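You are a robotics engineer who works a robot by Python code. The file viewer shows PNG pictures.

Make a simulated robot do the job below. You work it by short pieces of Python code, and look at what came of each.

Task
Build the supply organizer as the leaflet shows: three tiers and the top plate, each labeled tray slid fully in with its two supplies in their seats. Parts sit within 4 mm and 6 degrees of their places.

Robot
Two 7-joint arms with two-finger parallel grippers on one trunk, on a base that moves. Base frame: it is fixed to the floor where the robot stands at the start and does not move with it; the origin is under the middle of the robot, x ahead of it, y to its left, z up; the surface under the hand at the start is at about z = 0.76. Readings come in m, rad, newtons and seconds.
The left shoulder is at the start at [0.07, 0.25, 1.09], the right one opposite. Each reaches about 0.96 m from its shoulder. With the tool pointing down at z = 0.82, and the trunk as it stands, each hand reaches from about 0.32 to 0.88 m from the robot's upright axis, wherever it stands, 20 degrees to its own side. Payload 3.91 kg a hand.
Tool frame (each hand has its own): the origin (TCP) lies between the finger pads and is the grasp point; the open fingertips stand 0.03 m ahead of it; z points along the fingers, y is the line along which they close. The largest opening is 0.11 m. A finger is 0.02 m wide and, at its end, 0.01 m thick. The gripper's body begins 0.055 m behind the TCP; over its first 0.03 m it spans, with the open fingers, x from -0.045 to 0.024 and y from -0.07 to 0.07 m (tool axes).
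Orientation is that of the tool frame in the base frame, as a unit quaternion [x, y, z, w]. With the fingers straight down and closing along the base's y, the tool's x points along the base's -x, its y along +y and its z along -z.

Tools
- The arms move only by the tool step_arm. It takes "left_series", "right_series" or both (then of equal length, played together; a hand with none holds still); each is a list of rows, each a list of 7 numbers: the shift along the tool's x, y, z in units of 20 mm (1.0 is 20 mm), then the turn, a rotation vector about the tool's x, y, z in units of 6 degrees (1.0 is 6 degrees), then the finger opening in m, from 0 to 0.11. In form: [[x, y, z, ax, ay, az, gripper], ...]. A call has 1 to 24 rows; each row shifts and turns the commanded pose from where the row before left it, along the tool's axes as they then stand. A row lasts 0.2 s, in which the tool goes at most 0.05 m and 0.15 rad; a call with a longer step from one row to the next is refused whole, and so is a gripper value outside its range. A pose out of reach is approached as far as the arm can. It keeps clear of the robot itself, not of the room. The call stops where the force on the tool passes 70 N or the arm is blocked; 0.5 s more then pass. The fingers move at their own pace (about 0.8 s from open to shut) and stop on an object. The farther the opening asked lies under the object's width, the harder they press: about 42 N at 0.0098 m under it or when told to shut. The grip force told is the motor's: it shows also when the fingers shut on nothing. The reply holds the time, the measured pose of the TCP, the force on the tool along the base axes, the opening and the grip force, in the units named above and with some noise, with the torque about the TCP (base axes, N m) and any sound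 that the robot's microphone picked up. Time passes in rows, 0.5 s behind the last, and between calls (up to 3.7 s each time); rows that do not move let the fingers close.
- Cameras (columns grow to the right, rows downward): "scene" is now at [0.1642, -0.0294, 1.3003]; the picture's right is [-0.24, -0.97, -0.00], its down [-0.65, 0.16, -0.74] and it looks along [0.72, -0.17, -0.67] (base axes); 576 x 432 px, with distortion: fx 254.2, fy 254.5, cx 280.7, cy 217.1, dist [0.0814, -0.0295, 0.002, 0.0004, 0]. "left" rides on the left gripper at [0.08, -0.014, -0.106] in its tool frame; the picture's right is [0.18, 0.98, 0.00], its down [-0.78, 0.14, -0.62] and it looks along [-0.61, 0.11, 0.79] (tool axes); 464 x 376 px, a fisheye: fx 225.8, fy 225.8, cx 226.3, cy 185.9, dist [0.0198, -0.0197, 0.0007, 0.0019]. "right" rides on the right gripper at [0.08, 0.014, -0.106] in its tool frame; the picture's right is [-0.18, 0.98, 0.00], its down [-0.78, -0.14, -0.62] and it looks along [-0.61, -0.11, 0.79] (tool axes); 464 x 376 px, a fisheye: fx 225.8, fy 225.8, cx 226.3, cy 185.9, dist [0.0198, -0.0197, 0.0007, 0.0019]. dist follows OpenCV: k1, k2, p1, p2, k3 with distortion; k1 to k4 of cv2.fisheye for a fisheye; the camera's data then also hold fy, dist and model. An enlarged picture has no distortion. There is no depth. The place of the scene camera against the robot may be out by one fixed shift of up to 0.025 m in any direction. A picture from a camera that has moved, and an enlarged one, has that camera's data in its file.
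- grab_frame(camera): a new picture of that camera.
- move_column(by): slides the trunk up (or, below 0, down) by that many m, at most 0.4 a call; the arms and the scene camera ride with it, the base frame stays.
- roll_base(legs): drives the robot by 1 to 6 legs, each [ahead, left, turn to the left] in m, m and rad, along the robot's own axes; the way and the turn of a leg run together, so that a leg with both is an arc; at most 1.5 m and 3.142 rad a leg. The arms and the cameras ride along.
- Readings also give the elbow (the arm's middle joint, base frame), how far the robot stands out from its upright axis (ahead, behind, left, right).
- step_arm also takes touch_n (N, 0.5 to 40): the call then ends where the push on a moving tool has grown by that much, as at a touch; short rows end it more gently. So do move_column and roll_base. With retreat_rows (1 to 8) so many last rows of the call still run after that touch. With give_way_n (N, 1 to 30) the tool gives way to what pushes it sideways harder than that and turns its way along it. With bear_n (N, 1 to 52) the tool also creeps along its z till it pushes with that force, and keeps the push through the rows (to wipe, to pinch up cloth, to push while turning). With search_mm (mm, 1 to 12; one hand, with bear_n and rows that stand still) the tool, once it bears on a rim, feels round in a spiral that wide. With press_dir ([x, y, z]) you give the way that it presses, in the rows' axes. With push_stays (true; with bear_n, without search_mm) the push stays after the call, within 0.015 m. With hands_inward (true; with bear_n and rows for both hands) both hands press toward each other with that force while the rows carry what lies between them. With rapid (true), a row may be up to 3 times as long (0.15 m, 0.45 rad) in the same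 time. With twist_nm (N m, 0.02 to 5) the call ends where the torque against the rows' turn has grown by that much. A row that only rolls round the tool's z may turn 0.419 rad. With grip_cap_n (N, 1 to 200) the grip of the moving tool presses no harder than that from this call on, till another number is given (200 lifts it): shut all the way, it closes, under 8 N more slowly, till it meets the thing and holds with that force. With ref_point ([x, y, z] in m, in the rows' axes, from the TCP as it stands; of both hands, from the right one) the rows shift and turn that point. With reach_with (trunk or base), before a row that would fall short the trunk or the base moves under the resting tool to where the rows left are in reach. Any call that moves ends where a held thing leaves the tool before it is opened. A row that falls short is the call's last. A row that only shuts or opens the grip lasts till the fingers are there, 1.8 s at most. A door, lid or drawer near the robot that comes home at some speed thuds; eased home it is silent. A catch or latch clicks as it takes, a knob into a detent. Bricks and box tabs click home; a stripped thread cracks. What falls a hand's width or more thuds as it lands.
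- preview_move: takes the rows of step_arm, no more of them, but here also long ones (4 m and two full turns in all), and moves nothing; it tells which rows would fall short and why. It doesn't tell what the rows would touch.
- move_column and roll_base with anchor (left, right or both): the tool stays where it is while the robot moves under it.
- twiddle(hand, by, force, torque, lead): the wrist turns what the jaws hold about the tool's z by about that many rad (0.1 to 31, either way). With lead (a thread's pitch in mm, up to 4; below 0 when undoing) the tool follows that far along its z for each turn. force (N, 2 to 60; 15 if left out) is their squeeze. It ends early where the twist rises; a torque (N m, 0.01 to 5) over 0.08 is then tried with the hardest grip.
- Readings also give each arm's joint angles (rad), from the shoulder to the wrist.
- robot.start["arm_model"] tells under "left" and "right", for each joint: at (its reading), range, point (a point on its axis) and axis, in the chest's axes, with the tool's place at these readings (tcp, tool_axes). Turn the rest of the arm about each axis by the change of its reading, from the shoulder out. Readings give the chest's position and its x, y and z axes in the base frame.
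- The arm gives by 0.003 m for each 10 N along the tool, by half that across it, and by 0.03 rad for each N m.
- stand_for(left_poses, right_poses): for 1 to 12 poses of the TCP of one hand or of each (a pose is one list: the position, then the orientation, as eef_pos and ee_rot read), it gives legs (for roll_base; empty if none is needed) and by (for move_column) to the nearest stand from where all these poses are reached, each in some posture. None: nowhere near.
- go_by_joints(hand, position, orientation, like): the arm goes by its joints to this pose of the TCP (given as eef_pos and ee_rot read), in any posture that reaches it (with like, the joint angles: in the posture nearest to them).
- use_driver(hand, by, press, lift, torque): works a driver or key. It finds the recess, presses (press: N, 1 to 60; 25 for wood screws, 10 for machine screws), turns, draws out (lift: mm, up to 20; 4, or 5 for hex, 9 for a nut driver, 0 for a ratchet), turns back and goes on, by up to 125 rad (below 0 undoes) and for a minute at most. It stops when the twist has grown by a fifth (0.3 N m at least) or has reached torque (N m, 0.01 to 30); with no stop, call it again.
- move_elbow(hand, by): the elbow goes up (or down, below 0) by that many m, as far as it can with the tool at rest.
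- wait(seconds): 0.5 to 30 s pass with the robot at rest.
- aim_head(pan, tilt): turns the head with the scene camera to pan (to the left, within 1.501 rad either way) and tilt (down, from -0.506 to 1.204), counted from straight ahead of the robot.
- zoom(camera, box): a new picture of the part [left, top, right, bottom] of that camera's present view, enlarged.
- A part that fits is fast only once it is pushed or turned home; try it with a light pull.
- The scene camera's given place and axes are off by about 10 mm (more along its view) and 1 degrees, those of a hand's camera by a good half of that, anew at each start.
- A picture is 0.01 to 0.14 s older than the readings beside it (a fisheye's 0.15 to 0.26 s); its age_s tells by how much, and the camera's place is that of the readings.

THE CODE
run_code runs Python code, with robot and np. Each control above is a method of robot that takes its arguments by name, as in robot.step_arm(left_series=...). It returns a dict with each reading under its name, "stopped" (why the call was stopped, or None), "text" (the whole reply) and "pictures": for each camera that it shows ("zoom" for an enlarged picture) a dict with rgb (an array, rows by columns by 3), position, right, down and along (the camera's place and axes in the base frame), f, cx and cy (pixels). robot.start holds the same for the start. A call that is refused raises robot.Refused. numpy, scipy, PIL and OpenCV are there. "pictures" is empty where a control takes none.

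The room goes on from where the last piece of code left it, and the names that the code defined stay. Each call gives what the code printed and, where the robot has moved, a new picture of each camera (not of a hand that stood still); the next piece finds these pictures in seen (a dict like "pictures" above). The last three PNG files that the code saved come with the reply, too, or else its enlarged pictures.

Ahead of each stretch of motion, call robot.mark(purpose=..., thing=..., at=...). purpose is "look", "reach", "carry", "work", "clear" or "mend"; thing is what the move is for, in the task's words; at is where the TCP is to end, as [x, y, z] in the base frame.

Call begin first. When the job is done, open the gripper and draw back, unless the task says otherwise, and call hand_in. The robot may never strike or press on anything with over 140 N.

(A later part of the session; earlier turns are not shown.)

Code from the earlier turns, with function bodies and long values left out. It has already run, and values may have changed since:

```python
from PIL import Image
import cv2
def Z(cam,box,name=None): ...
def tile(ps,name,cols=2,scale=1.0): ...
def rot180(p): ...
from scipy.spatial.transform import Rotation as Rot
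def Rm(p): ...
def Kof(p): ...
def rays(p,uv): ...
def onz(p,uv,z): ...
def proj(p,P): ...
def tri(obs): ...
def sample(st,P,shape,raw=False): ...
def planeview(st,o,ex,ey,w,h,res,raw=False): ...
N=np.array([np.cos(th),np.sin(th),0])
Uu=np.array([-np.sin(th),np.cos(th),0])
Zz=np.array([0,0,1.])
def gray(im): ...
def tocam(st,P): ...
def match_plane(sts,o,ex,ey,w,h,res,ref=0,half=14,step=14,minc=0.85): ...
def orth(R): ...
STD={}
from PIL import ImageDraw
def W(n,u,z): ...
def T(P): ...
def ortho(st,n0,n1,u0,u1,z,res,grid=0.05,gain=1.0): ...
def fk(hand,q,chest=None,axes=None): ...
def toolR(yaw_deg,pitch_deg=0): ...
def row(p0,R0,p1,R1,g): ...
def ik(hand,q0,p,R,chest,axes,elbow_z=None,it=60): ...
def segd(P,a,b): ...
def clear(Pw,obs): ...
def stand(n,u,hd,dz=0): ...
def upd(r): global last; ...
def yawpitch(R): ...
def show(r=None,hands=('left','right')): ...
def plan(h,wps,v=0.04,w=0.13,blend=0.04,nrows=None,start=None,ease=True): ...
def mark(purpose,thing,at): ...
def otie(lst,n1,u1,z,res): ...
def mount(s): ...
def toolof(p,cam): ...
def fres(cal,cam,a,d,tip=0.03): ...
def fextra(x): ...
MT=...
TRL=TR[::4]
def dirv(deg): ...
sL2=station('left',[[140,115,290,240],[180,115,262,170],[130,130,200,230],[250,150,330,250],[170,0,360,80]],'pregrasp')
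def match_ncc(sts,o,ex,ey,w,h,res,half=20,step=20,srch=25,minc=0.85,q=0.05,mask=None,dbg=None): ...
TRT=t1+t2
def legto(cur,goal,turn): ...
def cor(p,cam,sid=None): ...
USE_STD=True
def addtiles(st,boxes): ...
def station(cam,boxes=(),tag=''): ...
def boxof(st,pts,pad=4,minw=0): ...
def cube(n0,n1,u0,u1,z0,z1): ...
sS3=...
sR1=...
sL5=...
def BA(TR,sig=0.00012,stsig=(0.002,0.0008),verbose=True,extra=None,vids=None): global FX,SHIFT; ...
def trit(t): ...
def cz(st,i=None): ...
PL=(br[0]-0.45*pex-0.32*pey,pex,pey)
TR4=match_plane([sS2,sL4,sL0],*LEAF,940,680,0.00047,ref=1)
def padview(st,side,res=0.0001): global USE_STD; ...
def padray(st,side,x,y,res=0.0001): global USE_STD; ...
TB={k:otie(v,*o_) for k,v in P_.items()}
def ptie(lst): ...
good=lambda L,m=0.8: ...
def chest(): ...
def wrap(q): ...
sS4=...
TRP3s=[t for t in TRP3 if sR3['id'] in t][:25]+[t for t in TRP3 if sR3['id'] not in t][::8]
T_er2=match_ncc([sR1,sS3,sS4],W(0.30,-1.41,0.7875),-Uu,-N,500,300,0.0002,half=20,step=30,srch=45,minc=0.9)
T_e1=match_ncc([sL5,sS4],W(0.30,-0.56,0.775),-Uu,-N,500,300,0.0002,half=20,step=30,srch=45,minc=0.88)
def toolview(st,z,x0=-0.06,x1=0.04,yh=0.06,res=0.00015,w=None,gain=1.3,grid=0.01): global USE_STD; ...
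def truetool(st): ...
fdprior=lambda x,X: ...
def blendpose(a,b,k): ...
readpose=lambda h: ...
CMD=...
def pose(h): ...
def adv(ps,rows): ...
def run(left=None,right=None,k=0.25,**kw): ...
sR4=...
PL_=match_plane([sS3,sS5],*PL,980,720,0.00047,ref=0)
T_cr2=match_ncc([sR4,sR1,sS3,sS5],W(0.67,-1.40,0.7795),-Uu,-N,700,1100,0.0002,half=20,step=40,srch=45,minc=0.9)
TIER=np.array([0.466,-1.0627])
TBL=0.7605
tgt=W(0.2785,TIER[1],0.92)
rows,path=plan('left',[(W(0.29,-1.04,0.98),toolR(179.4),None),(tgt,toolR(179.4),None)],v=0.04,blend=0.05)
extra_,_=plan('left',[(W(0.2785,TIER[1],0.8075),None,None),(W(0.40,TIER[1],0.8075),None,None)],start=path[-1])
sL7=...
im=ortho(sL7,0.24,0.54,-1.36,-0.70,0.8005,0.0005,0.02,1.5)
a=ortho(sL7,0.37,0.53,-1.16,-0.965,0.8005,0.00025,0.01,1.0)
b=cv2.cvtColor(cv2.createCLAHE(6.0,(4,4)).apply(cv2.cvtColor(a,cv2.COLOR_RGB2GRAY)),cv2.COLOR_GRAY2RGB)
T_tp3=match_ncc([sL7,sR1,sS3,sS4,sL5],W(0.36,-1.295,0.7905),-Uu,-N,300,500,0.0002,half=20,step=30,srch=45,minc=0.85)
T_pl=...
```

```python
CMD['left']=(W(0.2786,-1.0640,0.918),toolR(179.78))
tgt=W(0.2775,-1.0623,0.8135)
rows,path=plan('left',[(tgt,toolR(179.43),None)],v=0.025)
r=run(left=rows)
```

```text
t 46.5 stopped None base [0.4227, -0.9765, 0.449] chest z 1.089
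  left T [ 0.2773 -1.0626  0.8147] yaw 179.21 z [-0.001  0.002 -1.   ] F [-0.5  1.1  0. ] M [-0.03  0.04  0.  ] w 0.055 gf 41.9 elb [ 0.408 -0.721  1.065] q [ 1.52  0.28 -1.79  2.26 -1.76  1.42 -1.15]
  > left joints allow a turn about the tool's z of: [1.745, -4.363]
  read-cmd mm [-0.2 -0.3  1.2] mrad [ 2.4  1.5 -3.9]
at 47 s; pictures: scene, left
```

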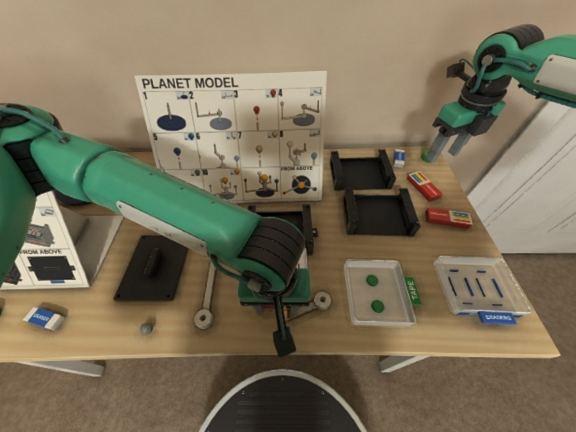

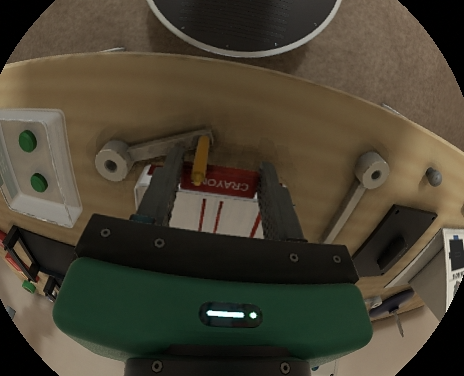

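```python
sS6=station('scene',[[285,215,335,275],[235,195,325,262],[240,120,330,210]],'pre-insert')
sR5=station('right',[],'pre-insert')
addtiles(sR5,[boxof(sR5,cube(0.36,0.53,-1.145,-0.98,0.76,0.81),3),boxof(sR5,cube(0.37,0.43,-1.03,-0.98,0.76,0.81),3)])
p=robot.grab_frame(camera='left')['pictures']['left']; print('cam',T(toolof(p,'left')[0]),yawpitch(toolof(p,'left')[1]))
br_=lambda p,g=0.6:(255*((p['rgb'] if isinstance(p,dict) else p)/255.)**g).astype(np.uint8)
def persp(st,target,width,npx=700,up=Zz):
    """virtual view from the camera's place toward target, upright"""
    o=cz(st)['position']; d=target-o; d/=np.linalg.norm(d); ex_=np.cross(d,up); ex_/=np.linalg.norm(ex_); ey_=np.cross(d,ex_); res=width/npx
    return planeview(st,target-ex_*width/2-ey_*width*0.375,ex_,ey_,npx,int(npx*0.75),res)
tile([br_(sS6['tiles'][0]),br_(persp(sR5,W(0.42,-1.06,0.78),0.2))],'a.png')
```

```text
cam [ 0.2776 -1.0616  0.814 ] (np.float64(179.2849405476042), array([-0.0026,  0.0027, -1.    ]))
at 47 s; pictures: a.png
```

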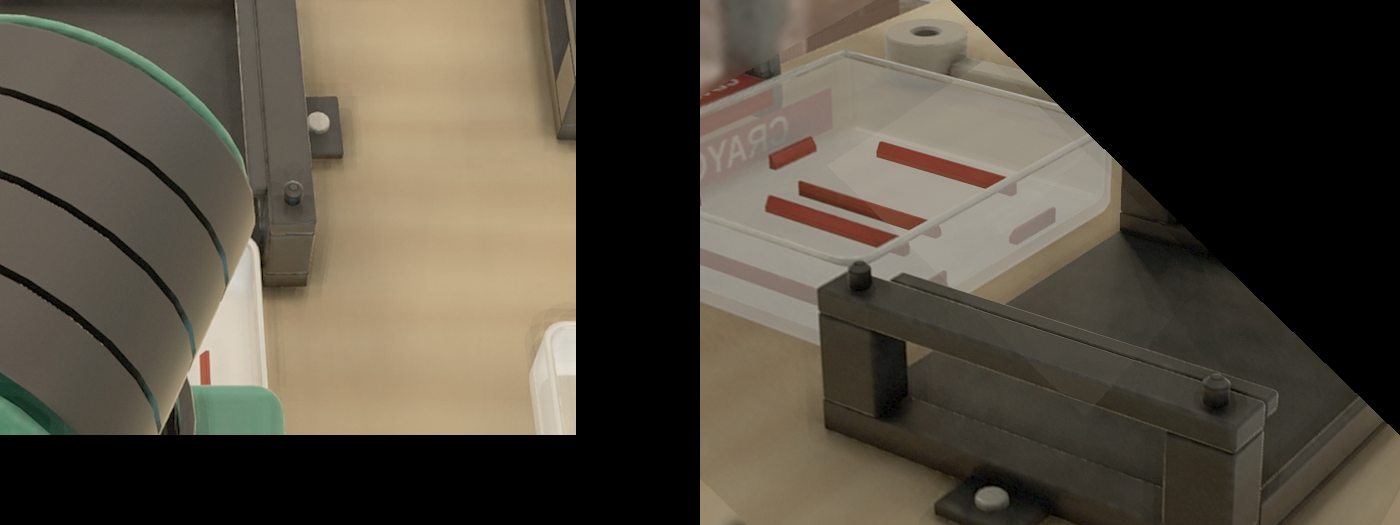

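```python
def boxedges(n0,n1,u0,u1,z0,z1):
    c=[(n,u,z) for n in(n0,n1) for u in(u0,u1) for z in(z0,z1)]
    return [(c[i],c[j]) for i in range(8) for j in range(i) if sum(a!=b for a,b in zip(c[i],c[j]))==1]
def place(edges,n,u,z,yaw=0):
    R=Rot.from_euler('z',yaw,degrees=True).as_matrix()
    return [tuple(W(*(R@np.array(p)+[n,u,z])) for p in e) for e in edges]
def circ(c,r,k=16): return [((c[0]+r*np.cos(a),c[1]+r*np.sin(a),c[2]),(c[0]+r*np.cos(a+2*np.pi/k),c[1]+r*np.sin(a+2*np.pi/k),c[2])) for a in np.arange(k)*2*np.pi/k]
HW=0.0784
TIERM=sum([boxedges(-0.06,0.06,s_*(HW-0.014),s_*HW,0,0.04)+boxedges(-0.048,0.06,s_*(HW-0.0198),s_*(HW-0.014),0.037,0.04)+circ((-0.0514,s_*0.0713,0.04),0.003)+circ((0.0514,s_*0.0713,0.04),0.003) for s_ in(-1,1)],[])+[((-0.06,-HW,0.002),(-0.06,HW,0.002))]
TRAYM=boxedges(-0.056,0.056,-0.063,0.063,0,0.030)+boxedges(-0.076,-0.056,-0.0275,0.0275,0.022,0.030)
def persp(st,target,width,npx=700,models=(),gain=0.6,aspect=0.75):
    o=cz(st)['position']; d=target-o; D=np.linalg.norm(d); d/=D; ex_=np.cross(d,Zz); ex_/=np.linalg.norm(ex_); ey_=np.cross(d,ex_); res=width/npx
    o0=target-ex_*width/2-ey_*width*aspect/2
    im=br_(planeview(st,o0,ex_,ey_,npx,int(npx*aspect),res),gain); ov=im.copy()
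    for edges,col in models:
        for e in edges:
            v=np.array(e)-o; P=o+v*(D/(v@d))[:,None]-o0; uv=np.c_[P@ex_,P@ey_]/res
            cv2.line(ov,tuple(np.round(uv[0]*16).astype(int).tolist()),tuple(np.round(uv[1]*16).astype(int).tolist()),col,1,cv2.LINE_AA,4)
    return cv2.addWeighted(im,0.4,ov,0.6,0)
ALL=TRL[::2]+MT+TRT[::2]+TR4[::8]+TRP3s+T_er2+T_tp3+T_e1+PL_[::10]+T_cr2
tm=place(TIERM,*TIER,TBL,-0.1); ym=place(TRAYM,0.2775+0.0148+0.056,-1.0627,TBL+0.0107,-0.1)
tile([ortho(sS6,0.36,0.45,-1.16,-1.07,0.801,0.00015,0.005,1.6),persp(sR5,W(0.42,-1.06,0.78),0.2,900,[(tm,(0,255,255)),(ym,(255,255,0))])],'a.png')
```

```text
at 47 s; pictures: a.png
```

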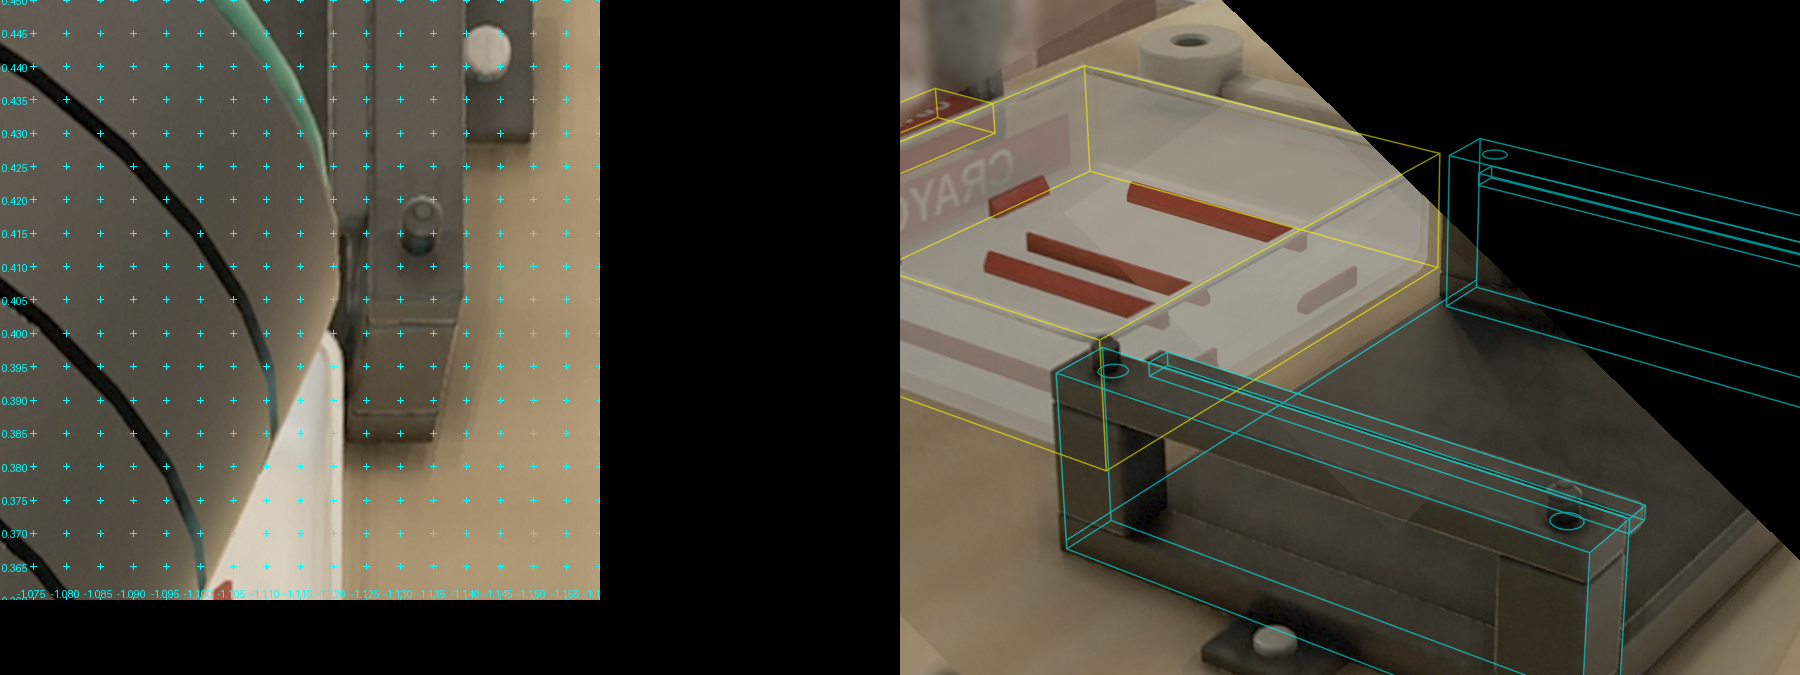

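```python
def nudge(st,dn=0,du=0,dz=0):
    STD[st['id']]=STD.get(st['id'],np.zeros(6))+np.r_[0,0,0,W(dn,du,dz)]
addtiles(sR5,[boxof(sR5,cube(0.36,0.43,-1.145,-1.08,0.76,0.81),3)])
ym=place(TRAYM,0.2775+0.0148+0.056,-1.0627,TBL+0.0107,-0.1)
RIBS=sum([boxedges(-0.0275,0.0275,y-0.0015,y+0.0015,0.002,0.007) for y in(-0.0467,-0.0077,0.0077,0.0467)],[])
rm=place(RIBS,0.2775+0.0148+0.056,-1.0627,TBL+0.0107,-0.1)
tile([persp(sR5,W(0.395,-1.11,0.79),0.09,900,[(tm,(0,255,255)),(ym,(255,255,0)),(rm,(0,255,0))]),persp(sR5,W(0.395,-1.11,0.79),0.09,900),persp(sR5,W(0.38,-1.02,0.785),0.09,900,[(tm,(0,255,255)),(ym,(255,255,0)),(rm,(0,255,0))]),persp(sR5,W(0.38,-1.02,0.785),0.09,900)],'a.png')
```

```text
at 47 s; pictures: a.png
```

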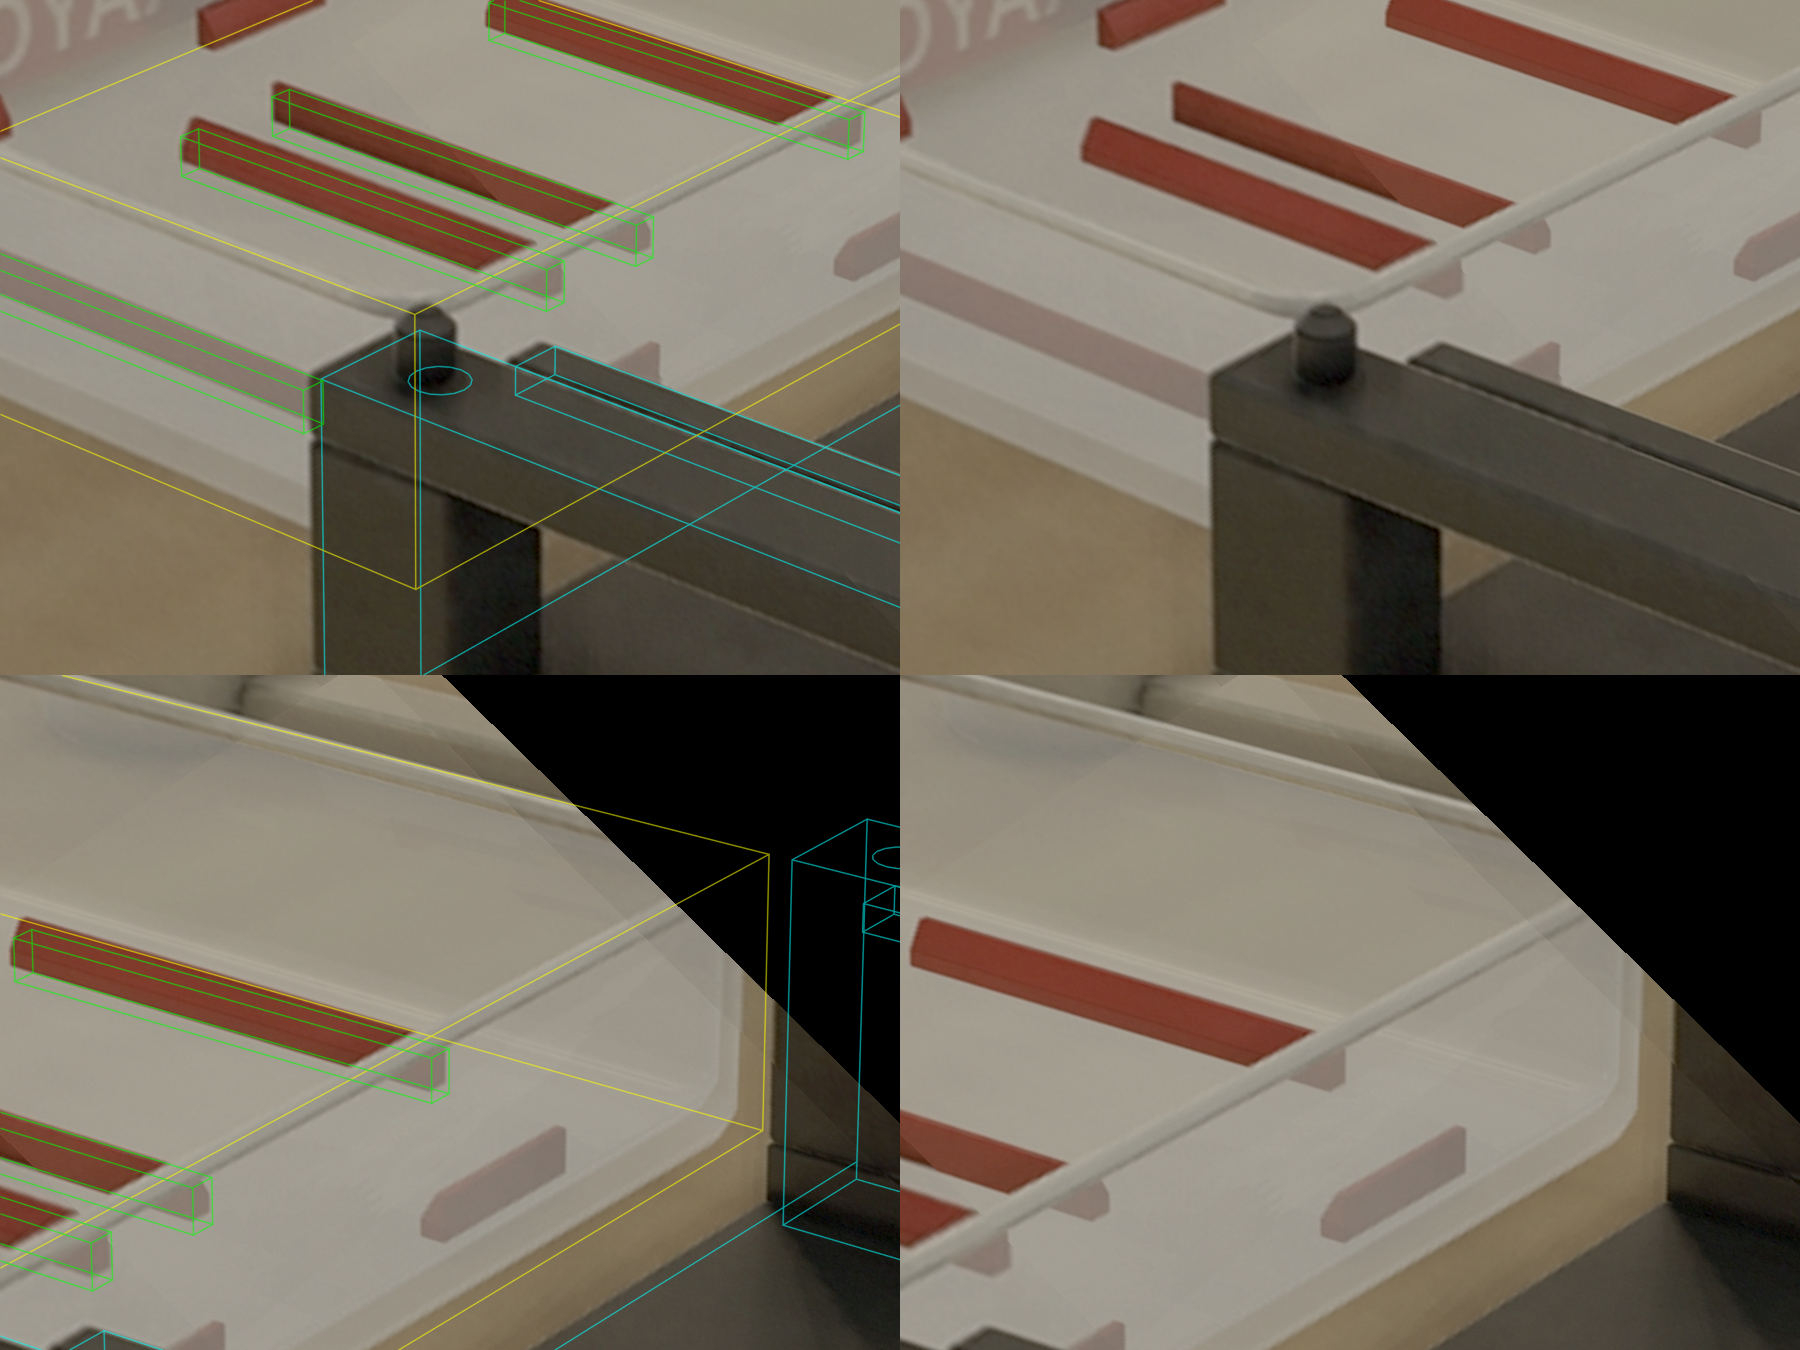

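```python
p,R=pose('left')
p1=p+W(0.006,-0.002,-0.0057); p2=p1+W(0.117,0,0)
rows1,pa=plan('left',[(p1,R,None)],v=0.005,ease=False)
rows2,_=plan('left',[(p2,R,None)],v=0.0075,start=pa[-1],ease=False)
print(len(rows1),len(rows2))
mark('work','crayons tray',p2)
r=run(left=rows1+rows2,touch_n=4)
```

```text
2 16
t 52.3 stopped stopped in row 18 (left hand): the force on the tool changed by as much as was asked; the commanded pose now lies on the row's line, as far along as the tool got base [0.4227, -0.9765, 0.449] chest z 1.0859
  left T [ 0.3954 -1.0655  0.8093] yaw 179.21 z [-0.001  0.002 -1.   ] F [-0.4 -0.5 -1.1] M [0.   0.08 0.04] w 0.055 gf 41.8 elb [ 0.401 -0.699  1.071] q [ 1.55  0.33 -1.78  1.98 -1.68  1.38 -1.49]
  > left joints allow a turn about the tool's z of: [1.396, -4.538]
  > stopped in row 18 (left hand): the force on the tool changed by as much as was asked; the commanded pose now lies on the row's line, as far along as the tool got
  read-cmd mm [-5.1 -1.2  1.2] mrad [ 1.8  1.1 -2.9]
at 52 s; pictures: scene, left
```

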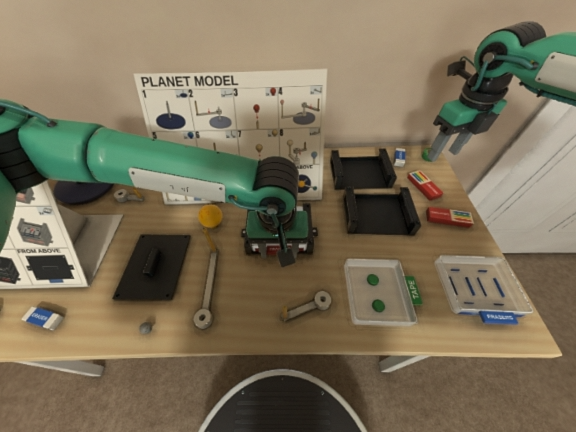

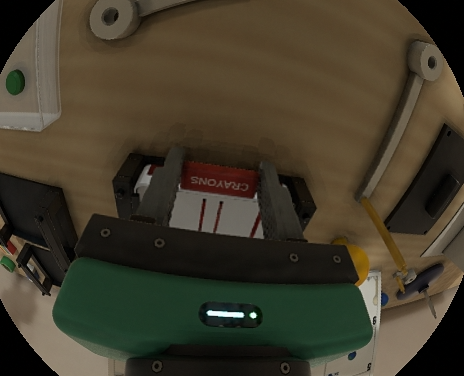

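```python
sL8=station('left',[[105,140,200,230],[245,155,325,245],[160,140,280,245]],'inserted'); sL8['w']=0.055
sR6=station('right',[],'inserted'); addtiles(sR6,[boxof(sR6,cube(0.40,0.53,-1.145,-0.98,0.76,0.81),3),boxof(sR6,cube(0.48,0.53,-1.145,-1.05,0.76,0.80),3)])
print('cam',T(toolof(sL8['base'],'left')[0]),yawpitch(toolof(sL8['base'],'left')[1]))
tile([ortho(sL8,0.37,0.46,-1.16,-0.965,0.7925,0.00022,0.01,1.6),persp(sR6,W(0.49,-1.08,0.78),0.15,886,[],aspect=0.6)],'a.png',cols=1)
```

```text
cam [ 0.3968 -1.0645  0.8099] (np.float64(179.33487953667196), array([-0.0037,  0.0022, -1.    ]))
at 52 s; pictures: a.png
```

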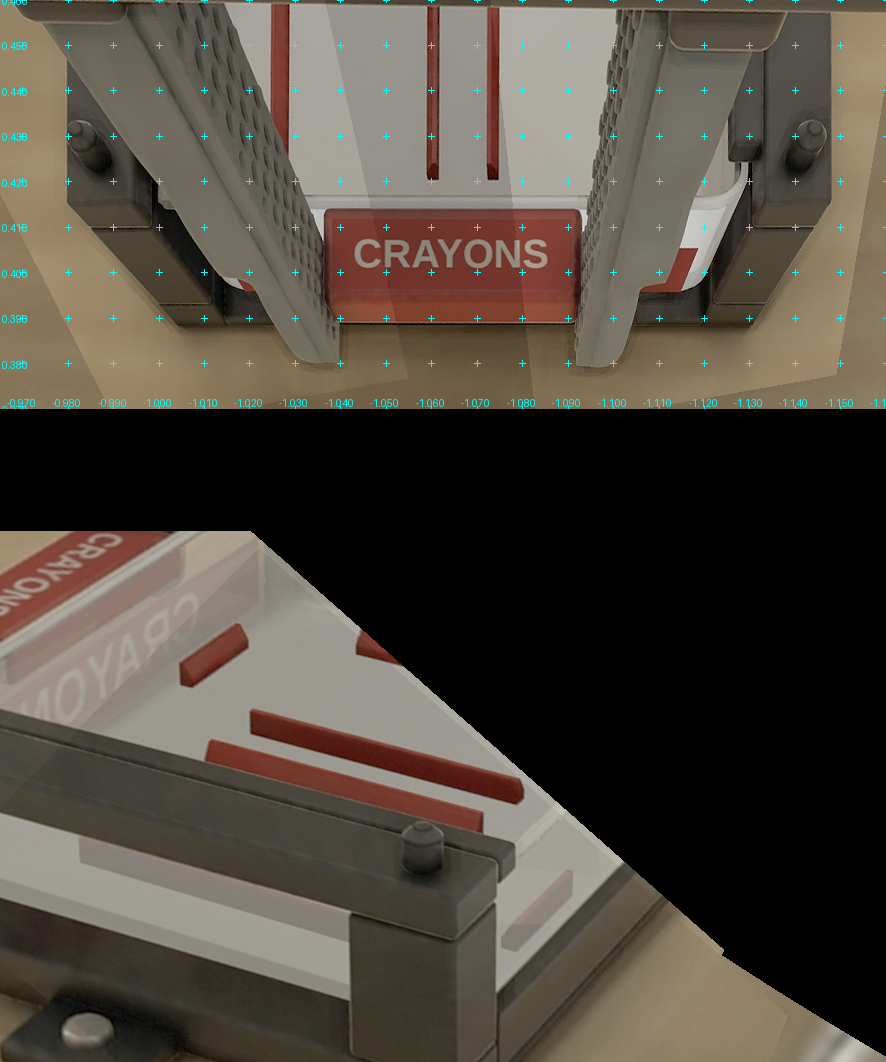

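```python
CMD['left']=blendpose(readpose('left'),toolof(sL8['base'],'left'),0.5)
p,R=pose('left')
p1=p+W(0.0007,0,-0.0013)
rows1,pa=plan('left',[(p1,R,None)],nrows=1)
r=run(left=rows1+[[0]*6+[0.03]])
p,R=pose('left')
park=W(0.32,-0.79,1.0)
rows,pa=plan('left',[(p+W(-0.012,0,0.10),R,None),(W(0.35,-0.93,0.975),toolR(180),None),(park,toolR(180),None)],v=0.045,blend=0.05)
for i,r_ in enumerate(rows): r_[6]=0.068
mark('clear','crayons tray',park)
r=run(left=[[0]*6+[0.068]]+rows)
```

```text
t 52.7 stopped None base [0.4227, -0.9765, 0.449] chest z 1.0859
  left T [ 0.3939 -1.0657  0.8076] yaw 179.21 z [ 0.     0.002 -1.   ] F [-0.2 -0.4 -0.1] M [0.01 0.03 0.03] w 0.055 gf 42.1 elb [ 0.402 -0.699  1.072] q [ 1.54  0.33 -1.78  1.98 -1.68  1.38 -1.49]
  > left joints allow a turn about the tool's z of: [1.396, -4.538]
  read-cmd mm [-2.9 -0.6 -0.7] mrad [-0.4 -3.1 -1.1]
t 55.8 stopped None base [0.4227, -0.9765, 0.449] chest z 1.0827
  left T [ 0.3204 -0.79    1.    ] yaw 179.68 z [ 0.  0. -1.] F [ 0.3 -0.   0.2] M [0.02 0.   0.  ] w 0.068 gf 0.1 elb [ 0.181 -0.452  1.133] q [ 1.86  1.19 -1.51  2.4  -1.25  1.71 -1.9 ]
  > left joints allow a turn about the tool's z of: [1.047, -4.887]
  read-cmd mm [ 0.4 -0.   0. ] mrad [ 0.   0.  -5.6]
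at 56 s; pictures: scene, left
```

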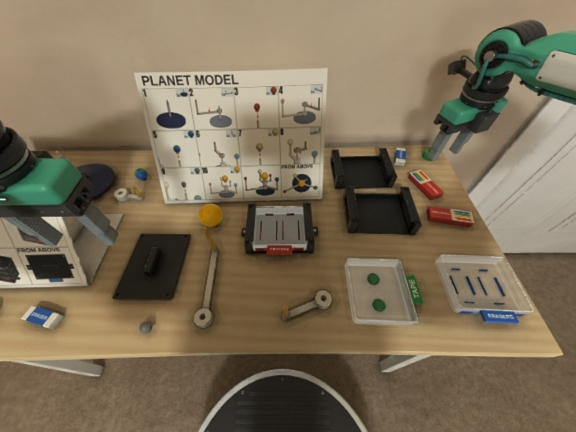

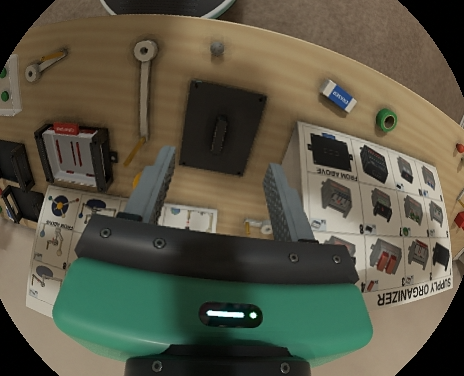

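```python
sS7=station('scene',[[235,195,325,262],[160,120,250,210],[240,120,330,210],[230,65,330,135],[0,170,130,260],[420,115,490,170]],'tray1 in')
sL9=station('left',[[28,115,118,195],[35,180,135,260],[175,72,275,180],[315,72,410,140],[20,240,80,315],[0,45,75,120]],'park'); sL9['w']=0.068
TRP4=match_plane([sS3,sS7,sL9,sS6],*PL,980,720,0.00047,ref=0)
T_e2=match_ncc([sL9,sL5,sS4],W(0.30,-0.56,0.777),-Uu,-N,500,300,0.0002,half=20,step=30,srch=45,minc=0.88)
T_h=match_ncc([sS7,sL9],W(0.42,-1.025,0.7935),-Uu,-N,500,300,0.00015,half=20,step=30,srch=45,minc=0.85)
print(len(T_e2),len(T_h))
ALL=TRL[::3]+MT+TRT[::2]+TR4[::10]+TRP3s+T_er2+T_tp3+T_e2+PL_[::12]+T_cr2+[t for t in TRP4 if sL9['id'] in t][::3]+[t for t in TRP4 if sL9['id'] not in t][::12]+T_h
X=BA(ALL,extra=fdprior,vids=9)
for k in('BLlip','BRo','FLo','FRo'): print(k,trit(TB[k]))
print(np.array([trit(t)[0] for t in T_h]))
tile([ortho(st,0.375,0.535,-1.155,-0.97,z,0.00025,0.01,1.3) for z in(0.8005,0.7715) for st in (sS7,sL9)],'a.png')
```

```text
station 23 sift 426 ncc 188
station 24 sift 222 ncc 58
station 19 sift 293 ncc 108
8 11
scene rot deg [ 0.16 -1.04  0.52] +- [0.05 0.05 0.05] mm [12.2 -6.7 -9.4] +- [0.7 1.4 1.3]
left rot deg [ 0.56  0.56 -0.41] +- [0.08 0.07 0.06] mm [  2.2  -2.9 -12.2] +- [0.3 0.2 0.5]
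right rot deg [ 0.09 -0.23  0.69] +- [0.07 0.08 0.07] mm [ 8.5  0.9 -1.7] +- [0.3 0.2 0.5]
shift [18.2  0.8  4.9] [0.9 0.9 1.9] finger [9.7865 1.3981] [0.0962 0.1453]
 st 9 scene work0 n 133 med mrad 0.04 dpose [-0.6 -0.7 -0.6  0.5 -1.4  0.5]
 st 10 right work0 n 85 med mrad 0.07 dpose [ 1.1  2.5 -3.  -1.1  0.8 -0.4]
 st 11 left work0 n 34 med mrad 0.09 dpose [ 1.1  1.4  0.5 -0.5  0.1  0.2]
 st 12 right over hub n 17 med mrad 0.07 dpose [ 0.3  0.8  0.2  0.9  0.7 -1.3]
 st 13 right over hub 2 n 25 med mrad 0.05 dpose [ 0.6  1.3  3.6 -0.2  1.7 -0.9]
 st 14 scene work1 n 70 med mrad 0.04 dpose [-0.5 -0.2 -0.8  0.3 -0.4 -0.1]
 st 15 scene work2 n 28 med mrad 0.05 dpose [-0.5 -0.4 -0.9  0.1 -0.3 -0. ]
 st 16 right over box B n 17 med mrad 0.03 dpose [ 0.   0.3 -0.3 -0.3  1.3  0. ]
 st 18 left hover tray n 12 med mrad 0.14 dpose [ 0.1 -1.8  2.8 -0.6  1.2  1.6]
 st 19 scene pre-insert n 20 med mrad 0.03 dpose [-0.7 -0.5 -0.6  0.3 -0.3 -0.1]
 st 23 scene tray1 in n 41 med mrad 0.03 dpose [-0.9 -0.5 -0.4  0.1 -0.3  0.1]
 st 24 left park n 39 med mrad 0.03 dpose [-1.9 -0.8 -1.5 -1.4  0.8  0.2]
BLlip (array([ 0.5257, -1.0047,  0.8007]), [0.48, 0.21, 0.39])
BRo (array([ 0.5258, -1.1412,  0.8009]), [0.2, 0.1, 0.14])
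FLo (array([ 0.406 , -0.9849,  0.8   ]), [0.4, 0.18, 0.42])
FRo (array([ 0.4065, -1.1417,  0.7996]), [0.07, 0.07])
[[ 0.397  -1.0788  0.7947]
 [ 0.3986 -1.0571  0.7947]
 [ 0.4004 -1.0475  0.7947]
 [ 0.3962 -1.0731  0.7947]
 [ 0.4005 -1.083   0.7947]
 [ 0.4014 -1.077   0.7947]
 [ 0.3999 -1.0626  0.7947]
 [ 0.3999 -1.0523  0.7947]
 [ 0.4034 -1.0914  0.7931]
 [ 0.4088 -1.0902  0.7933]
 [ 0.4004 -1.0698  0.7947]]
at 56 s; pictures: a.png
```

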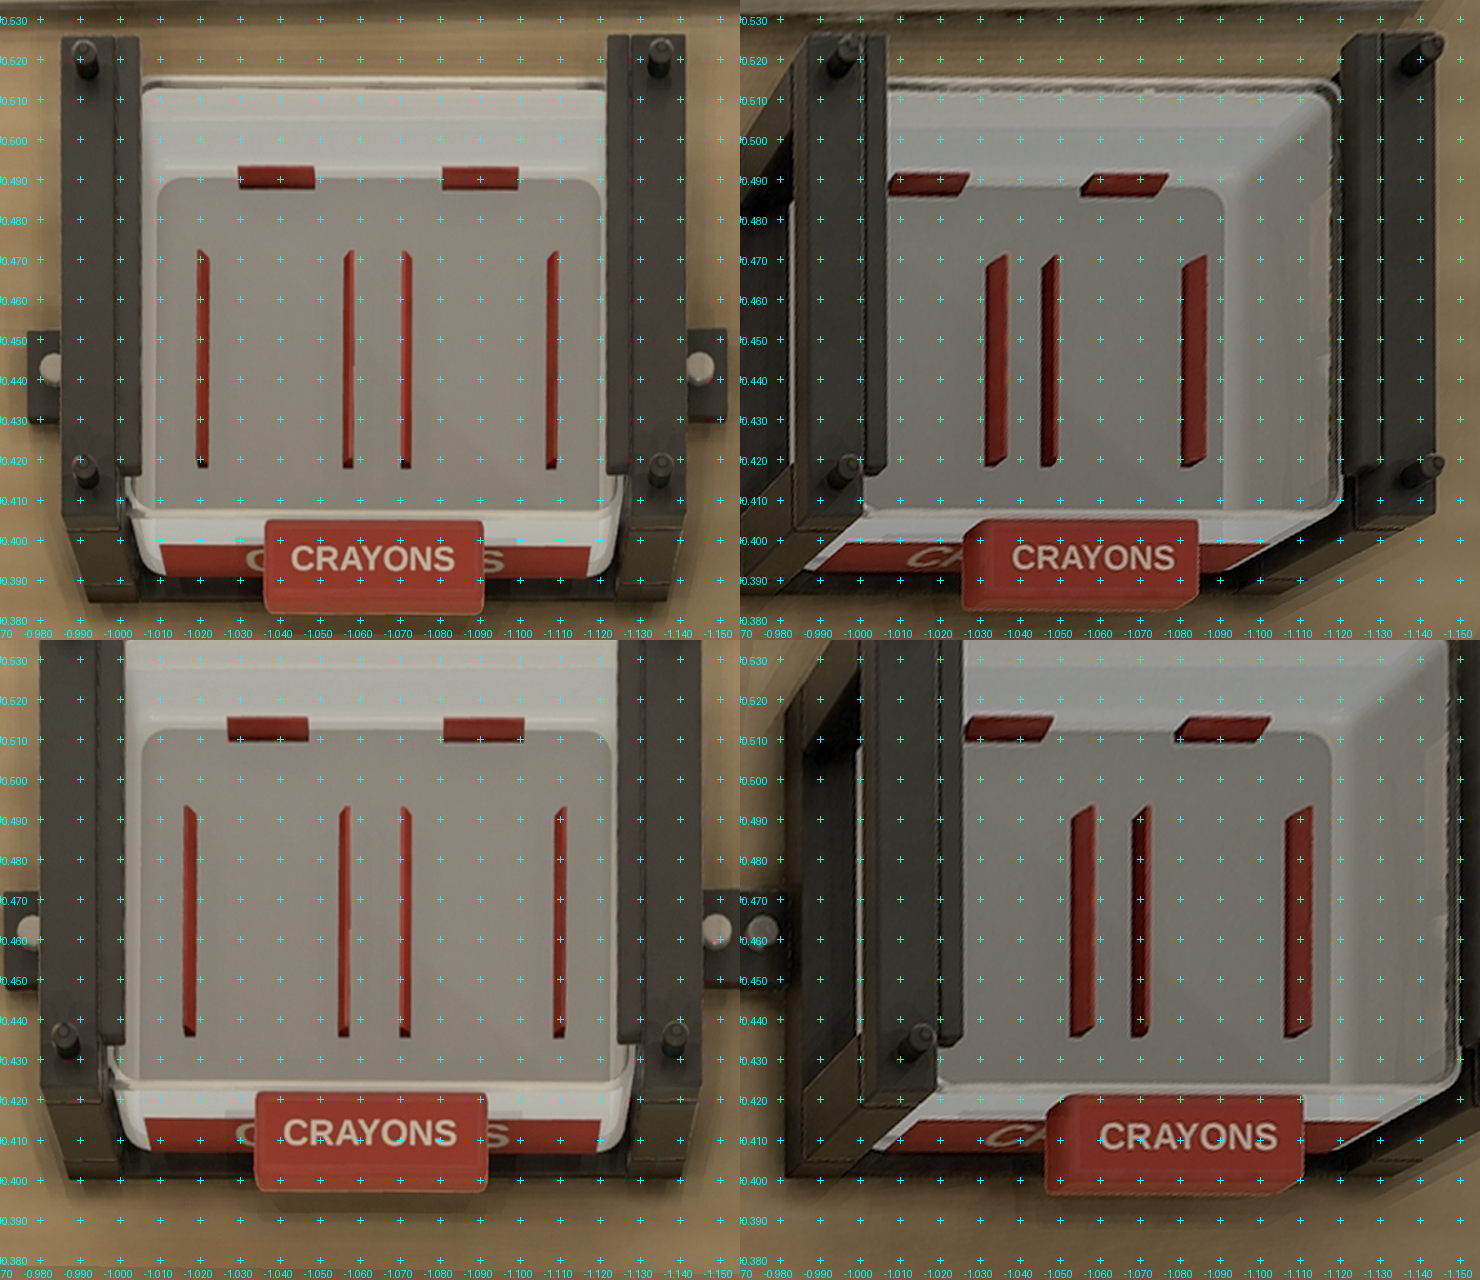

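```python
def fingerprofile(st,side,xface=0.0098,res=0.0001):
    global USE_STD
    USE_STD=False; p,R=toolof(st['base'],st['cam']); o=p+R@np.array([xface,side*(st['w']/2-0.005),-0.04])
    im=br_(planeview(st,o,R[:,1]*side,R[:,2],300,760,res),0.6); USE_STD=True
    I=Image.fromarray(im); d=ImageDraw.Draw(I)
    for k in (0,5,10,15,20): d.line([50+10*k,0,50+10*k,760],fill=(0,255,255) if k in(0,10) else (0,110,110))
    for k in range(0,70,10): d.line([40,700-10*k,60,700-10*k],fill=(255,255,0)); d.text((15,695-10*k),str(k),fill=(255,255,0))
    return np.array(I)
sR7=station('right',[[170,55,270,160],[120,140,195,240],[240,130,310,225]],'over box B'); sR7['w']=0.05
tile([fingerprofile(sR1,-1),fingerprofile(sR1,1),fingerprofile(sR7,-1),fingerprofile(sR7,1),fingerprofile(sL2,-1),fingerprofile(sL2,1)],'a.png',cols=6)
print(T(toolof(sR7['base'],'right')[0]),T(pose('right')[0]),T(readpose('right')[0]),T(truetool(sR4)[0]),yawpitch(truetool(sR4)[1]),yawpitch(pose('right')[1]))
Image.fromarray(toolview(sR7,0.1205,-0.06,0.06,0.045,0.00015,0.05)).save('b.png')
```

```text
[ 0.6076 -1.4538  0.901 ] [ 0.6086 -1.456   0.8999] [ 0.6086 -1.454   0.9001] [ 0.6078 -1.4558  0.9006] (np.float64(20.505534007938916), array([ 0.0001,  0.0026, -1.    ])) (np.float64(20.36831059311784), array([ 0.0001,  0.001 , -1.    ]))
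at 56 s; pictures: a.png, b.png
```

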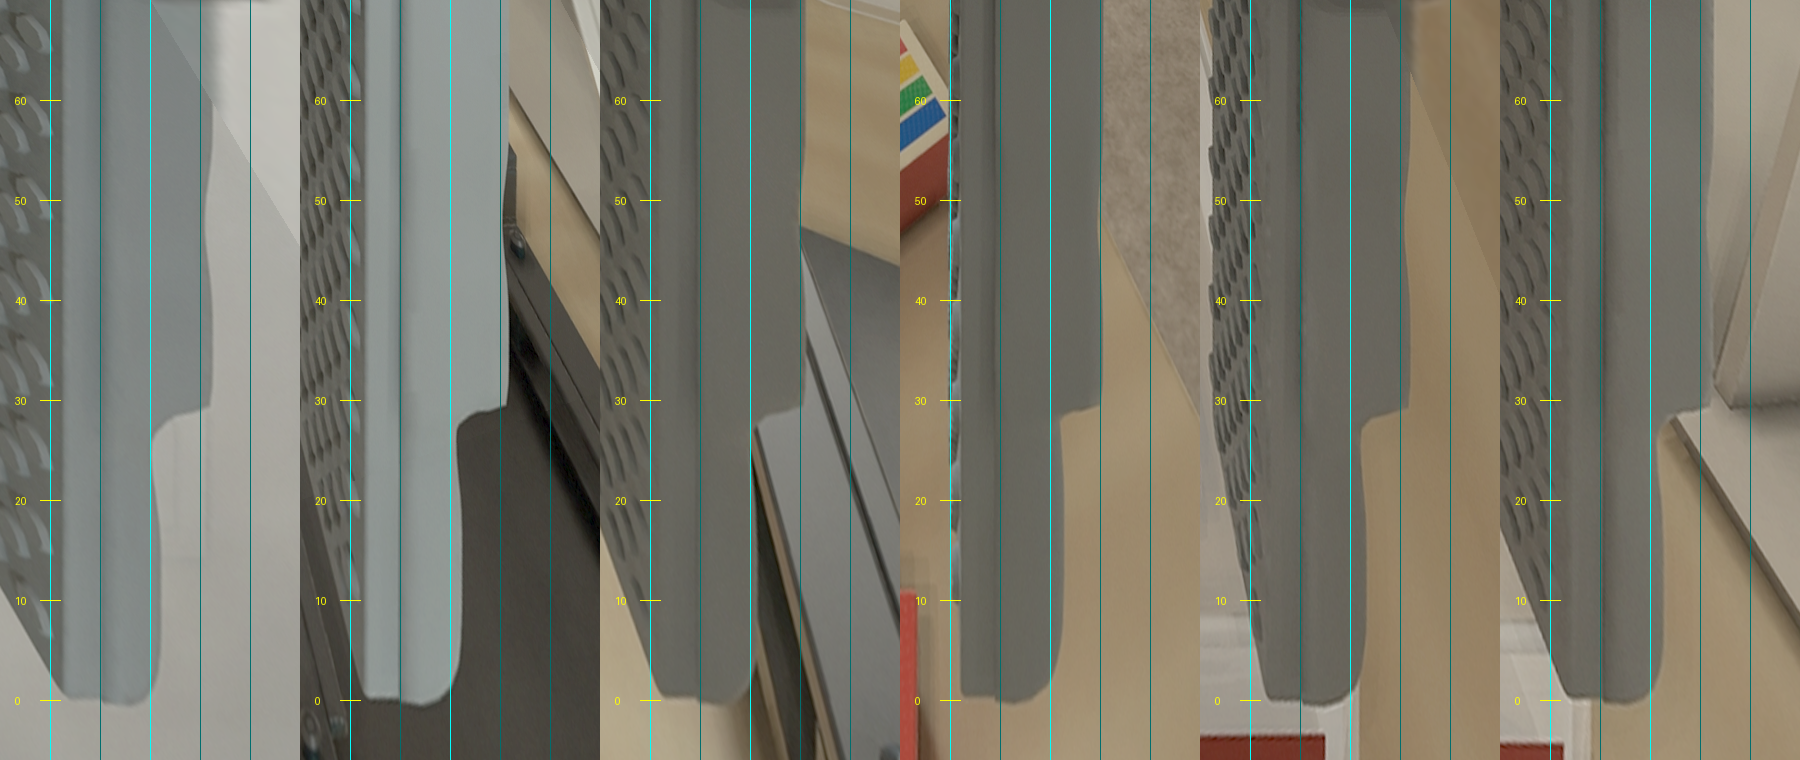

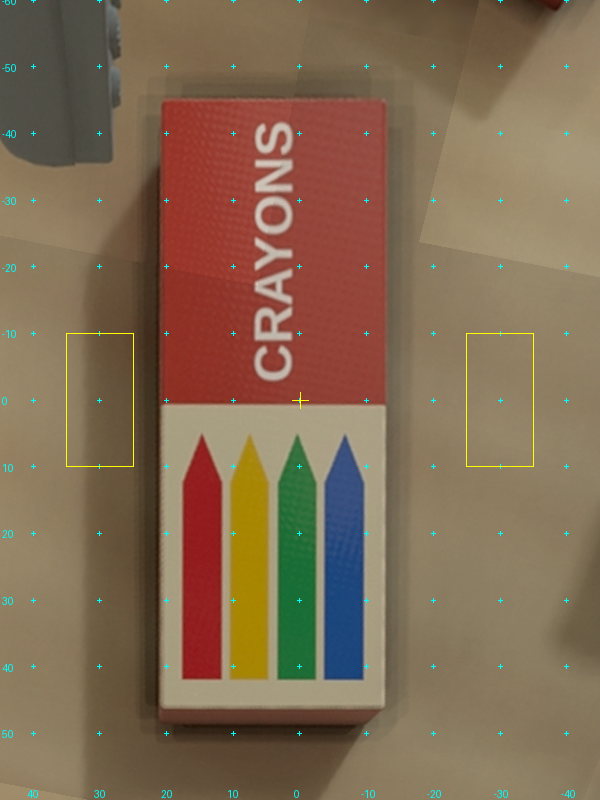

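```python
CMD['right']=blendpose(readpose('right'),toolof(sR7['base'],'right'),0.5)
p,R=pose('right')
g=p+R@np.array([0.0003,0.0041,0.0995])
rows,_=plan('right',[(g,R,0.046)],v=0.03)
mark('reach','crayon box',g)
r=run(right=rows+[[0]*6+[0.028]])
```

```text
t 57.8 stopped None base [0.4227, -0.9765, 0.449] chest z 1.0887
  right T [ 0.6107 -1.4567  0.7996] yaw 20.57 z [ 0.     0.004 -1.   ] F [0.4 0.5 0.2] M [ 0.02 -0.01 -0.01] w 0.033 gf 21.5 elb [ 0.282 -1.612  1.094] q [ 1.61  0.88 -1.89  1.4  -1.49  1.29  0.14]
  > right joints allow a turn about the tool's z of: [2.793, -3.142]
  read-cmd mm [ 0.9  0.6 -1.4] mrad [ 1.  -0.4  0.2]
at 58 s; pictures: scene, right
```

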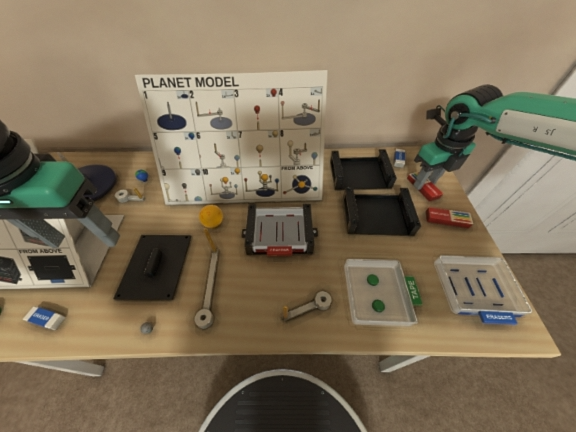

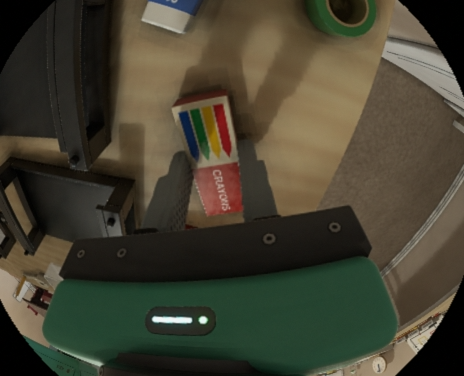

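```python
sR8=station('right',[[160,80,265,225]],'box B grasped'); sR8['w']=0.033
print('cam',T(toolof(sR8['base'],'right')[0]))
im0=toolview(sR8,0.021,-0.06,0.06,0.04,0.00015,0.034)
p,R=pose('right')
hov=W(0.465,-1.0368,0.85)
rows,path=plan('right',[(p+[0,0,0.075],R,None),(W(0.485,-1.25,0.885),toolR(5),None),(W(0.465,-1.06,0.875),toolR(0),None),(hov,toolR(-0.1),None)],v=0.045,blend=0.05)
print(len(rows))
mark('carry','crayon box',W(0.465,-1.0368,0.807))
r=run(right=rows)
sR9=station('right',[[160,80,265,225],[130,40,330,150],[240,60,340,160],[100,70,190,170]],'box B hover'); sR9['w']=0.033
print('cam',T(toolof(sR9['base'],'right')[0]),yawpitch(toolof(sR9['base'],'right')[1]))
tile([im0,toolview(sR9,0.021,-0.06,0.06,0.04,0.00015,0.034)],'a.png')
```

```text
cam [ 0.6108 -1.4579  0.8016]
14
t 61.7 stopped None base [0.4227, -0.9765, 0.449] chest z 1.0853
  right T [ 0.4647 -1.0363  0.8478] yaw 0.04 z [ 0.001 -0.006 -1.   ] F [0.7 0.3 0.1] M [-0.02  0.02 -0.01] w 0.033 gf 22.2 elb [ 0.406 -1.394  1.129] q [ 1.7   0.24 -1.83  1.75 -1.49  1.32  1.47]
  > right joints allow a turn about the tool's z of: [1.571, -4.363]
  read-cmd mm [-0.3  0.5 -2.2] mrad [-6.3 -0.6  2.4]
cam [ 0.4654 -1.0378  0.8496] (np.float64(0.07034791869884494), array([-0.0002, -0.0048, -1.    ]))
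at 62 s; pictures: scene, right, a.png
```

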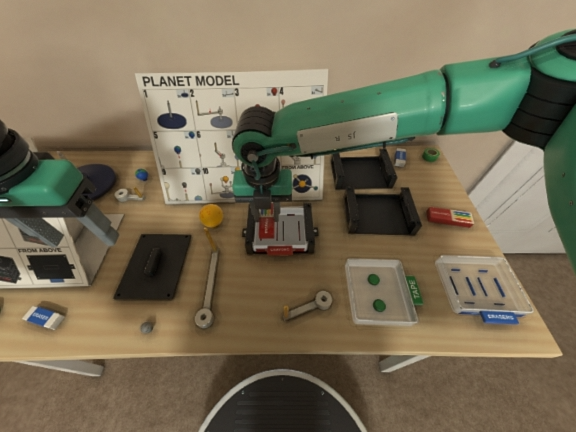

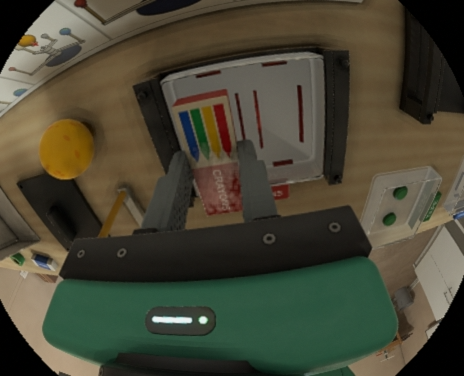

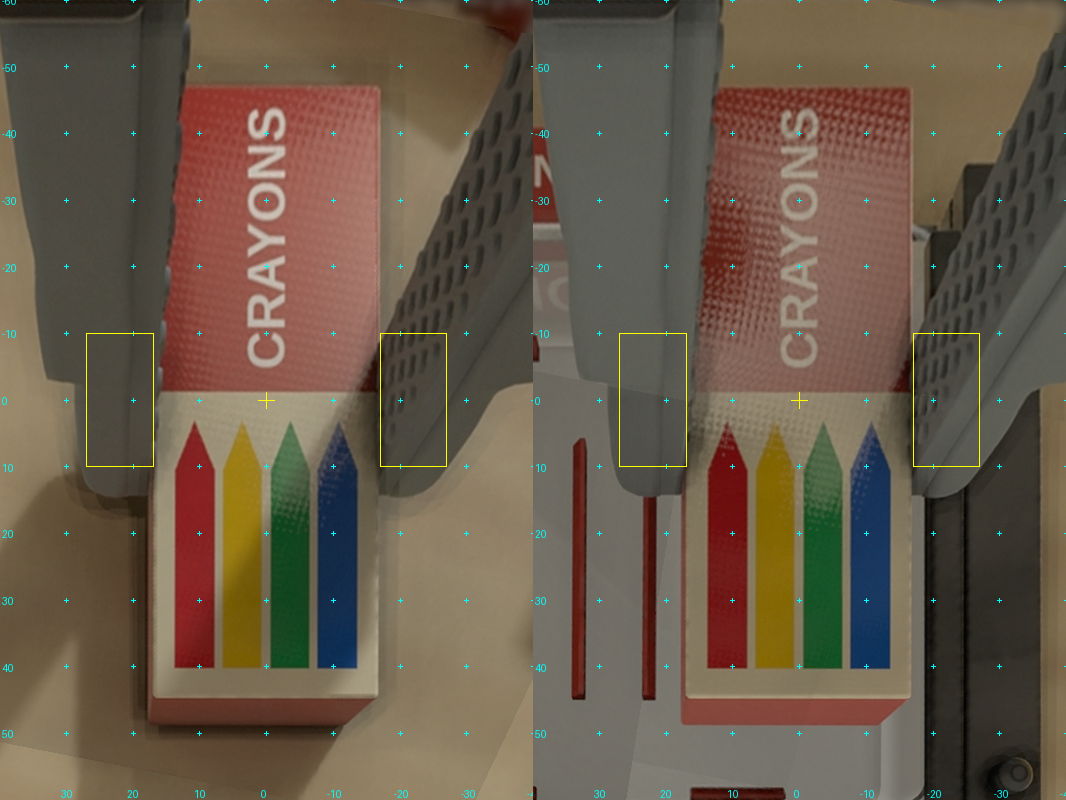

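```python
tile([toolview(sR9,0.078,-0.07,0.07,0.11,0.00022,None,gain=1.5),persp(sR9,W(0.52,-1.075,0.78),0.13,800,[],0.55)],'a.png')
```

```text
at 62 s; pictures: a.png
```

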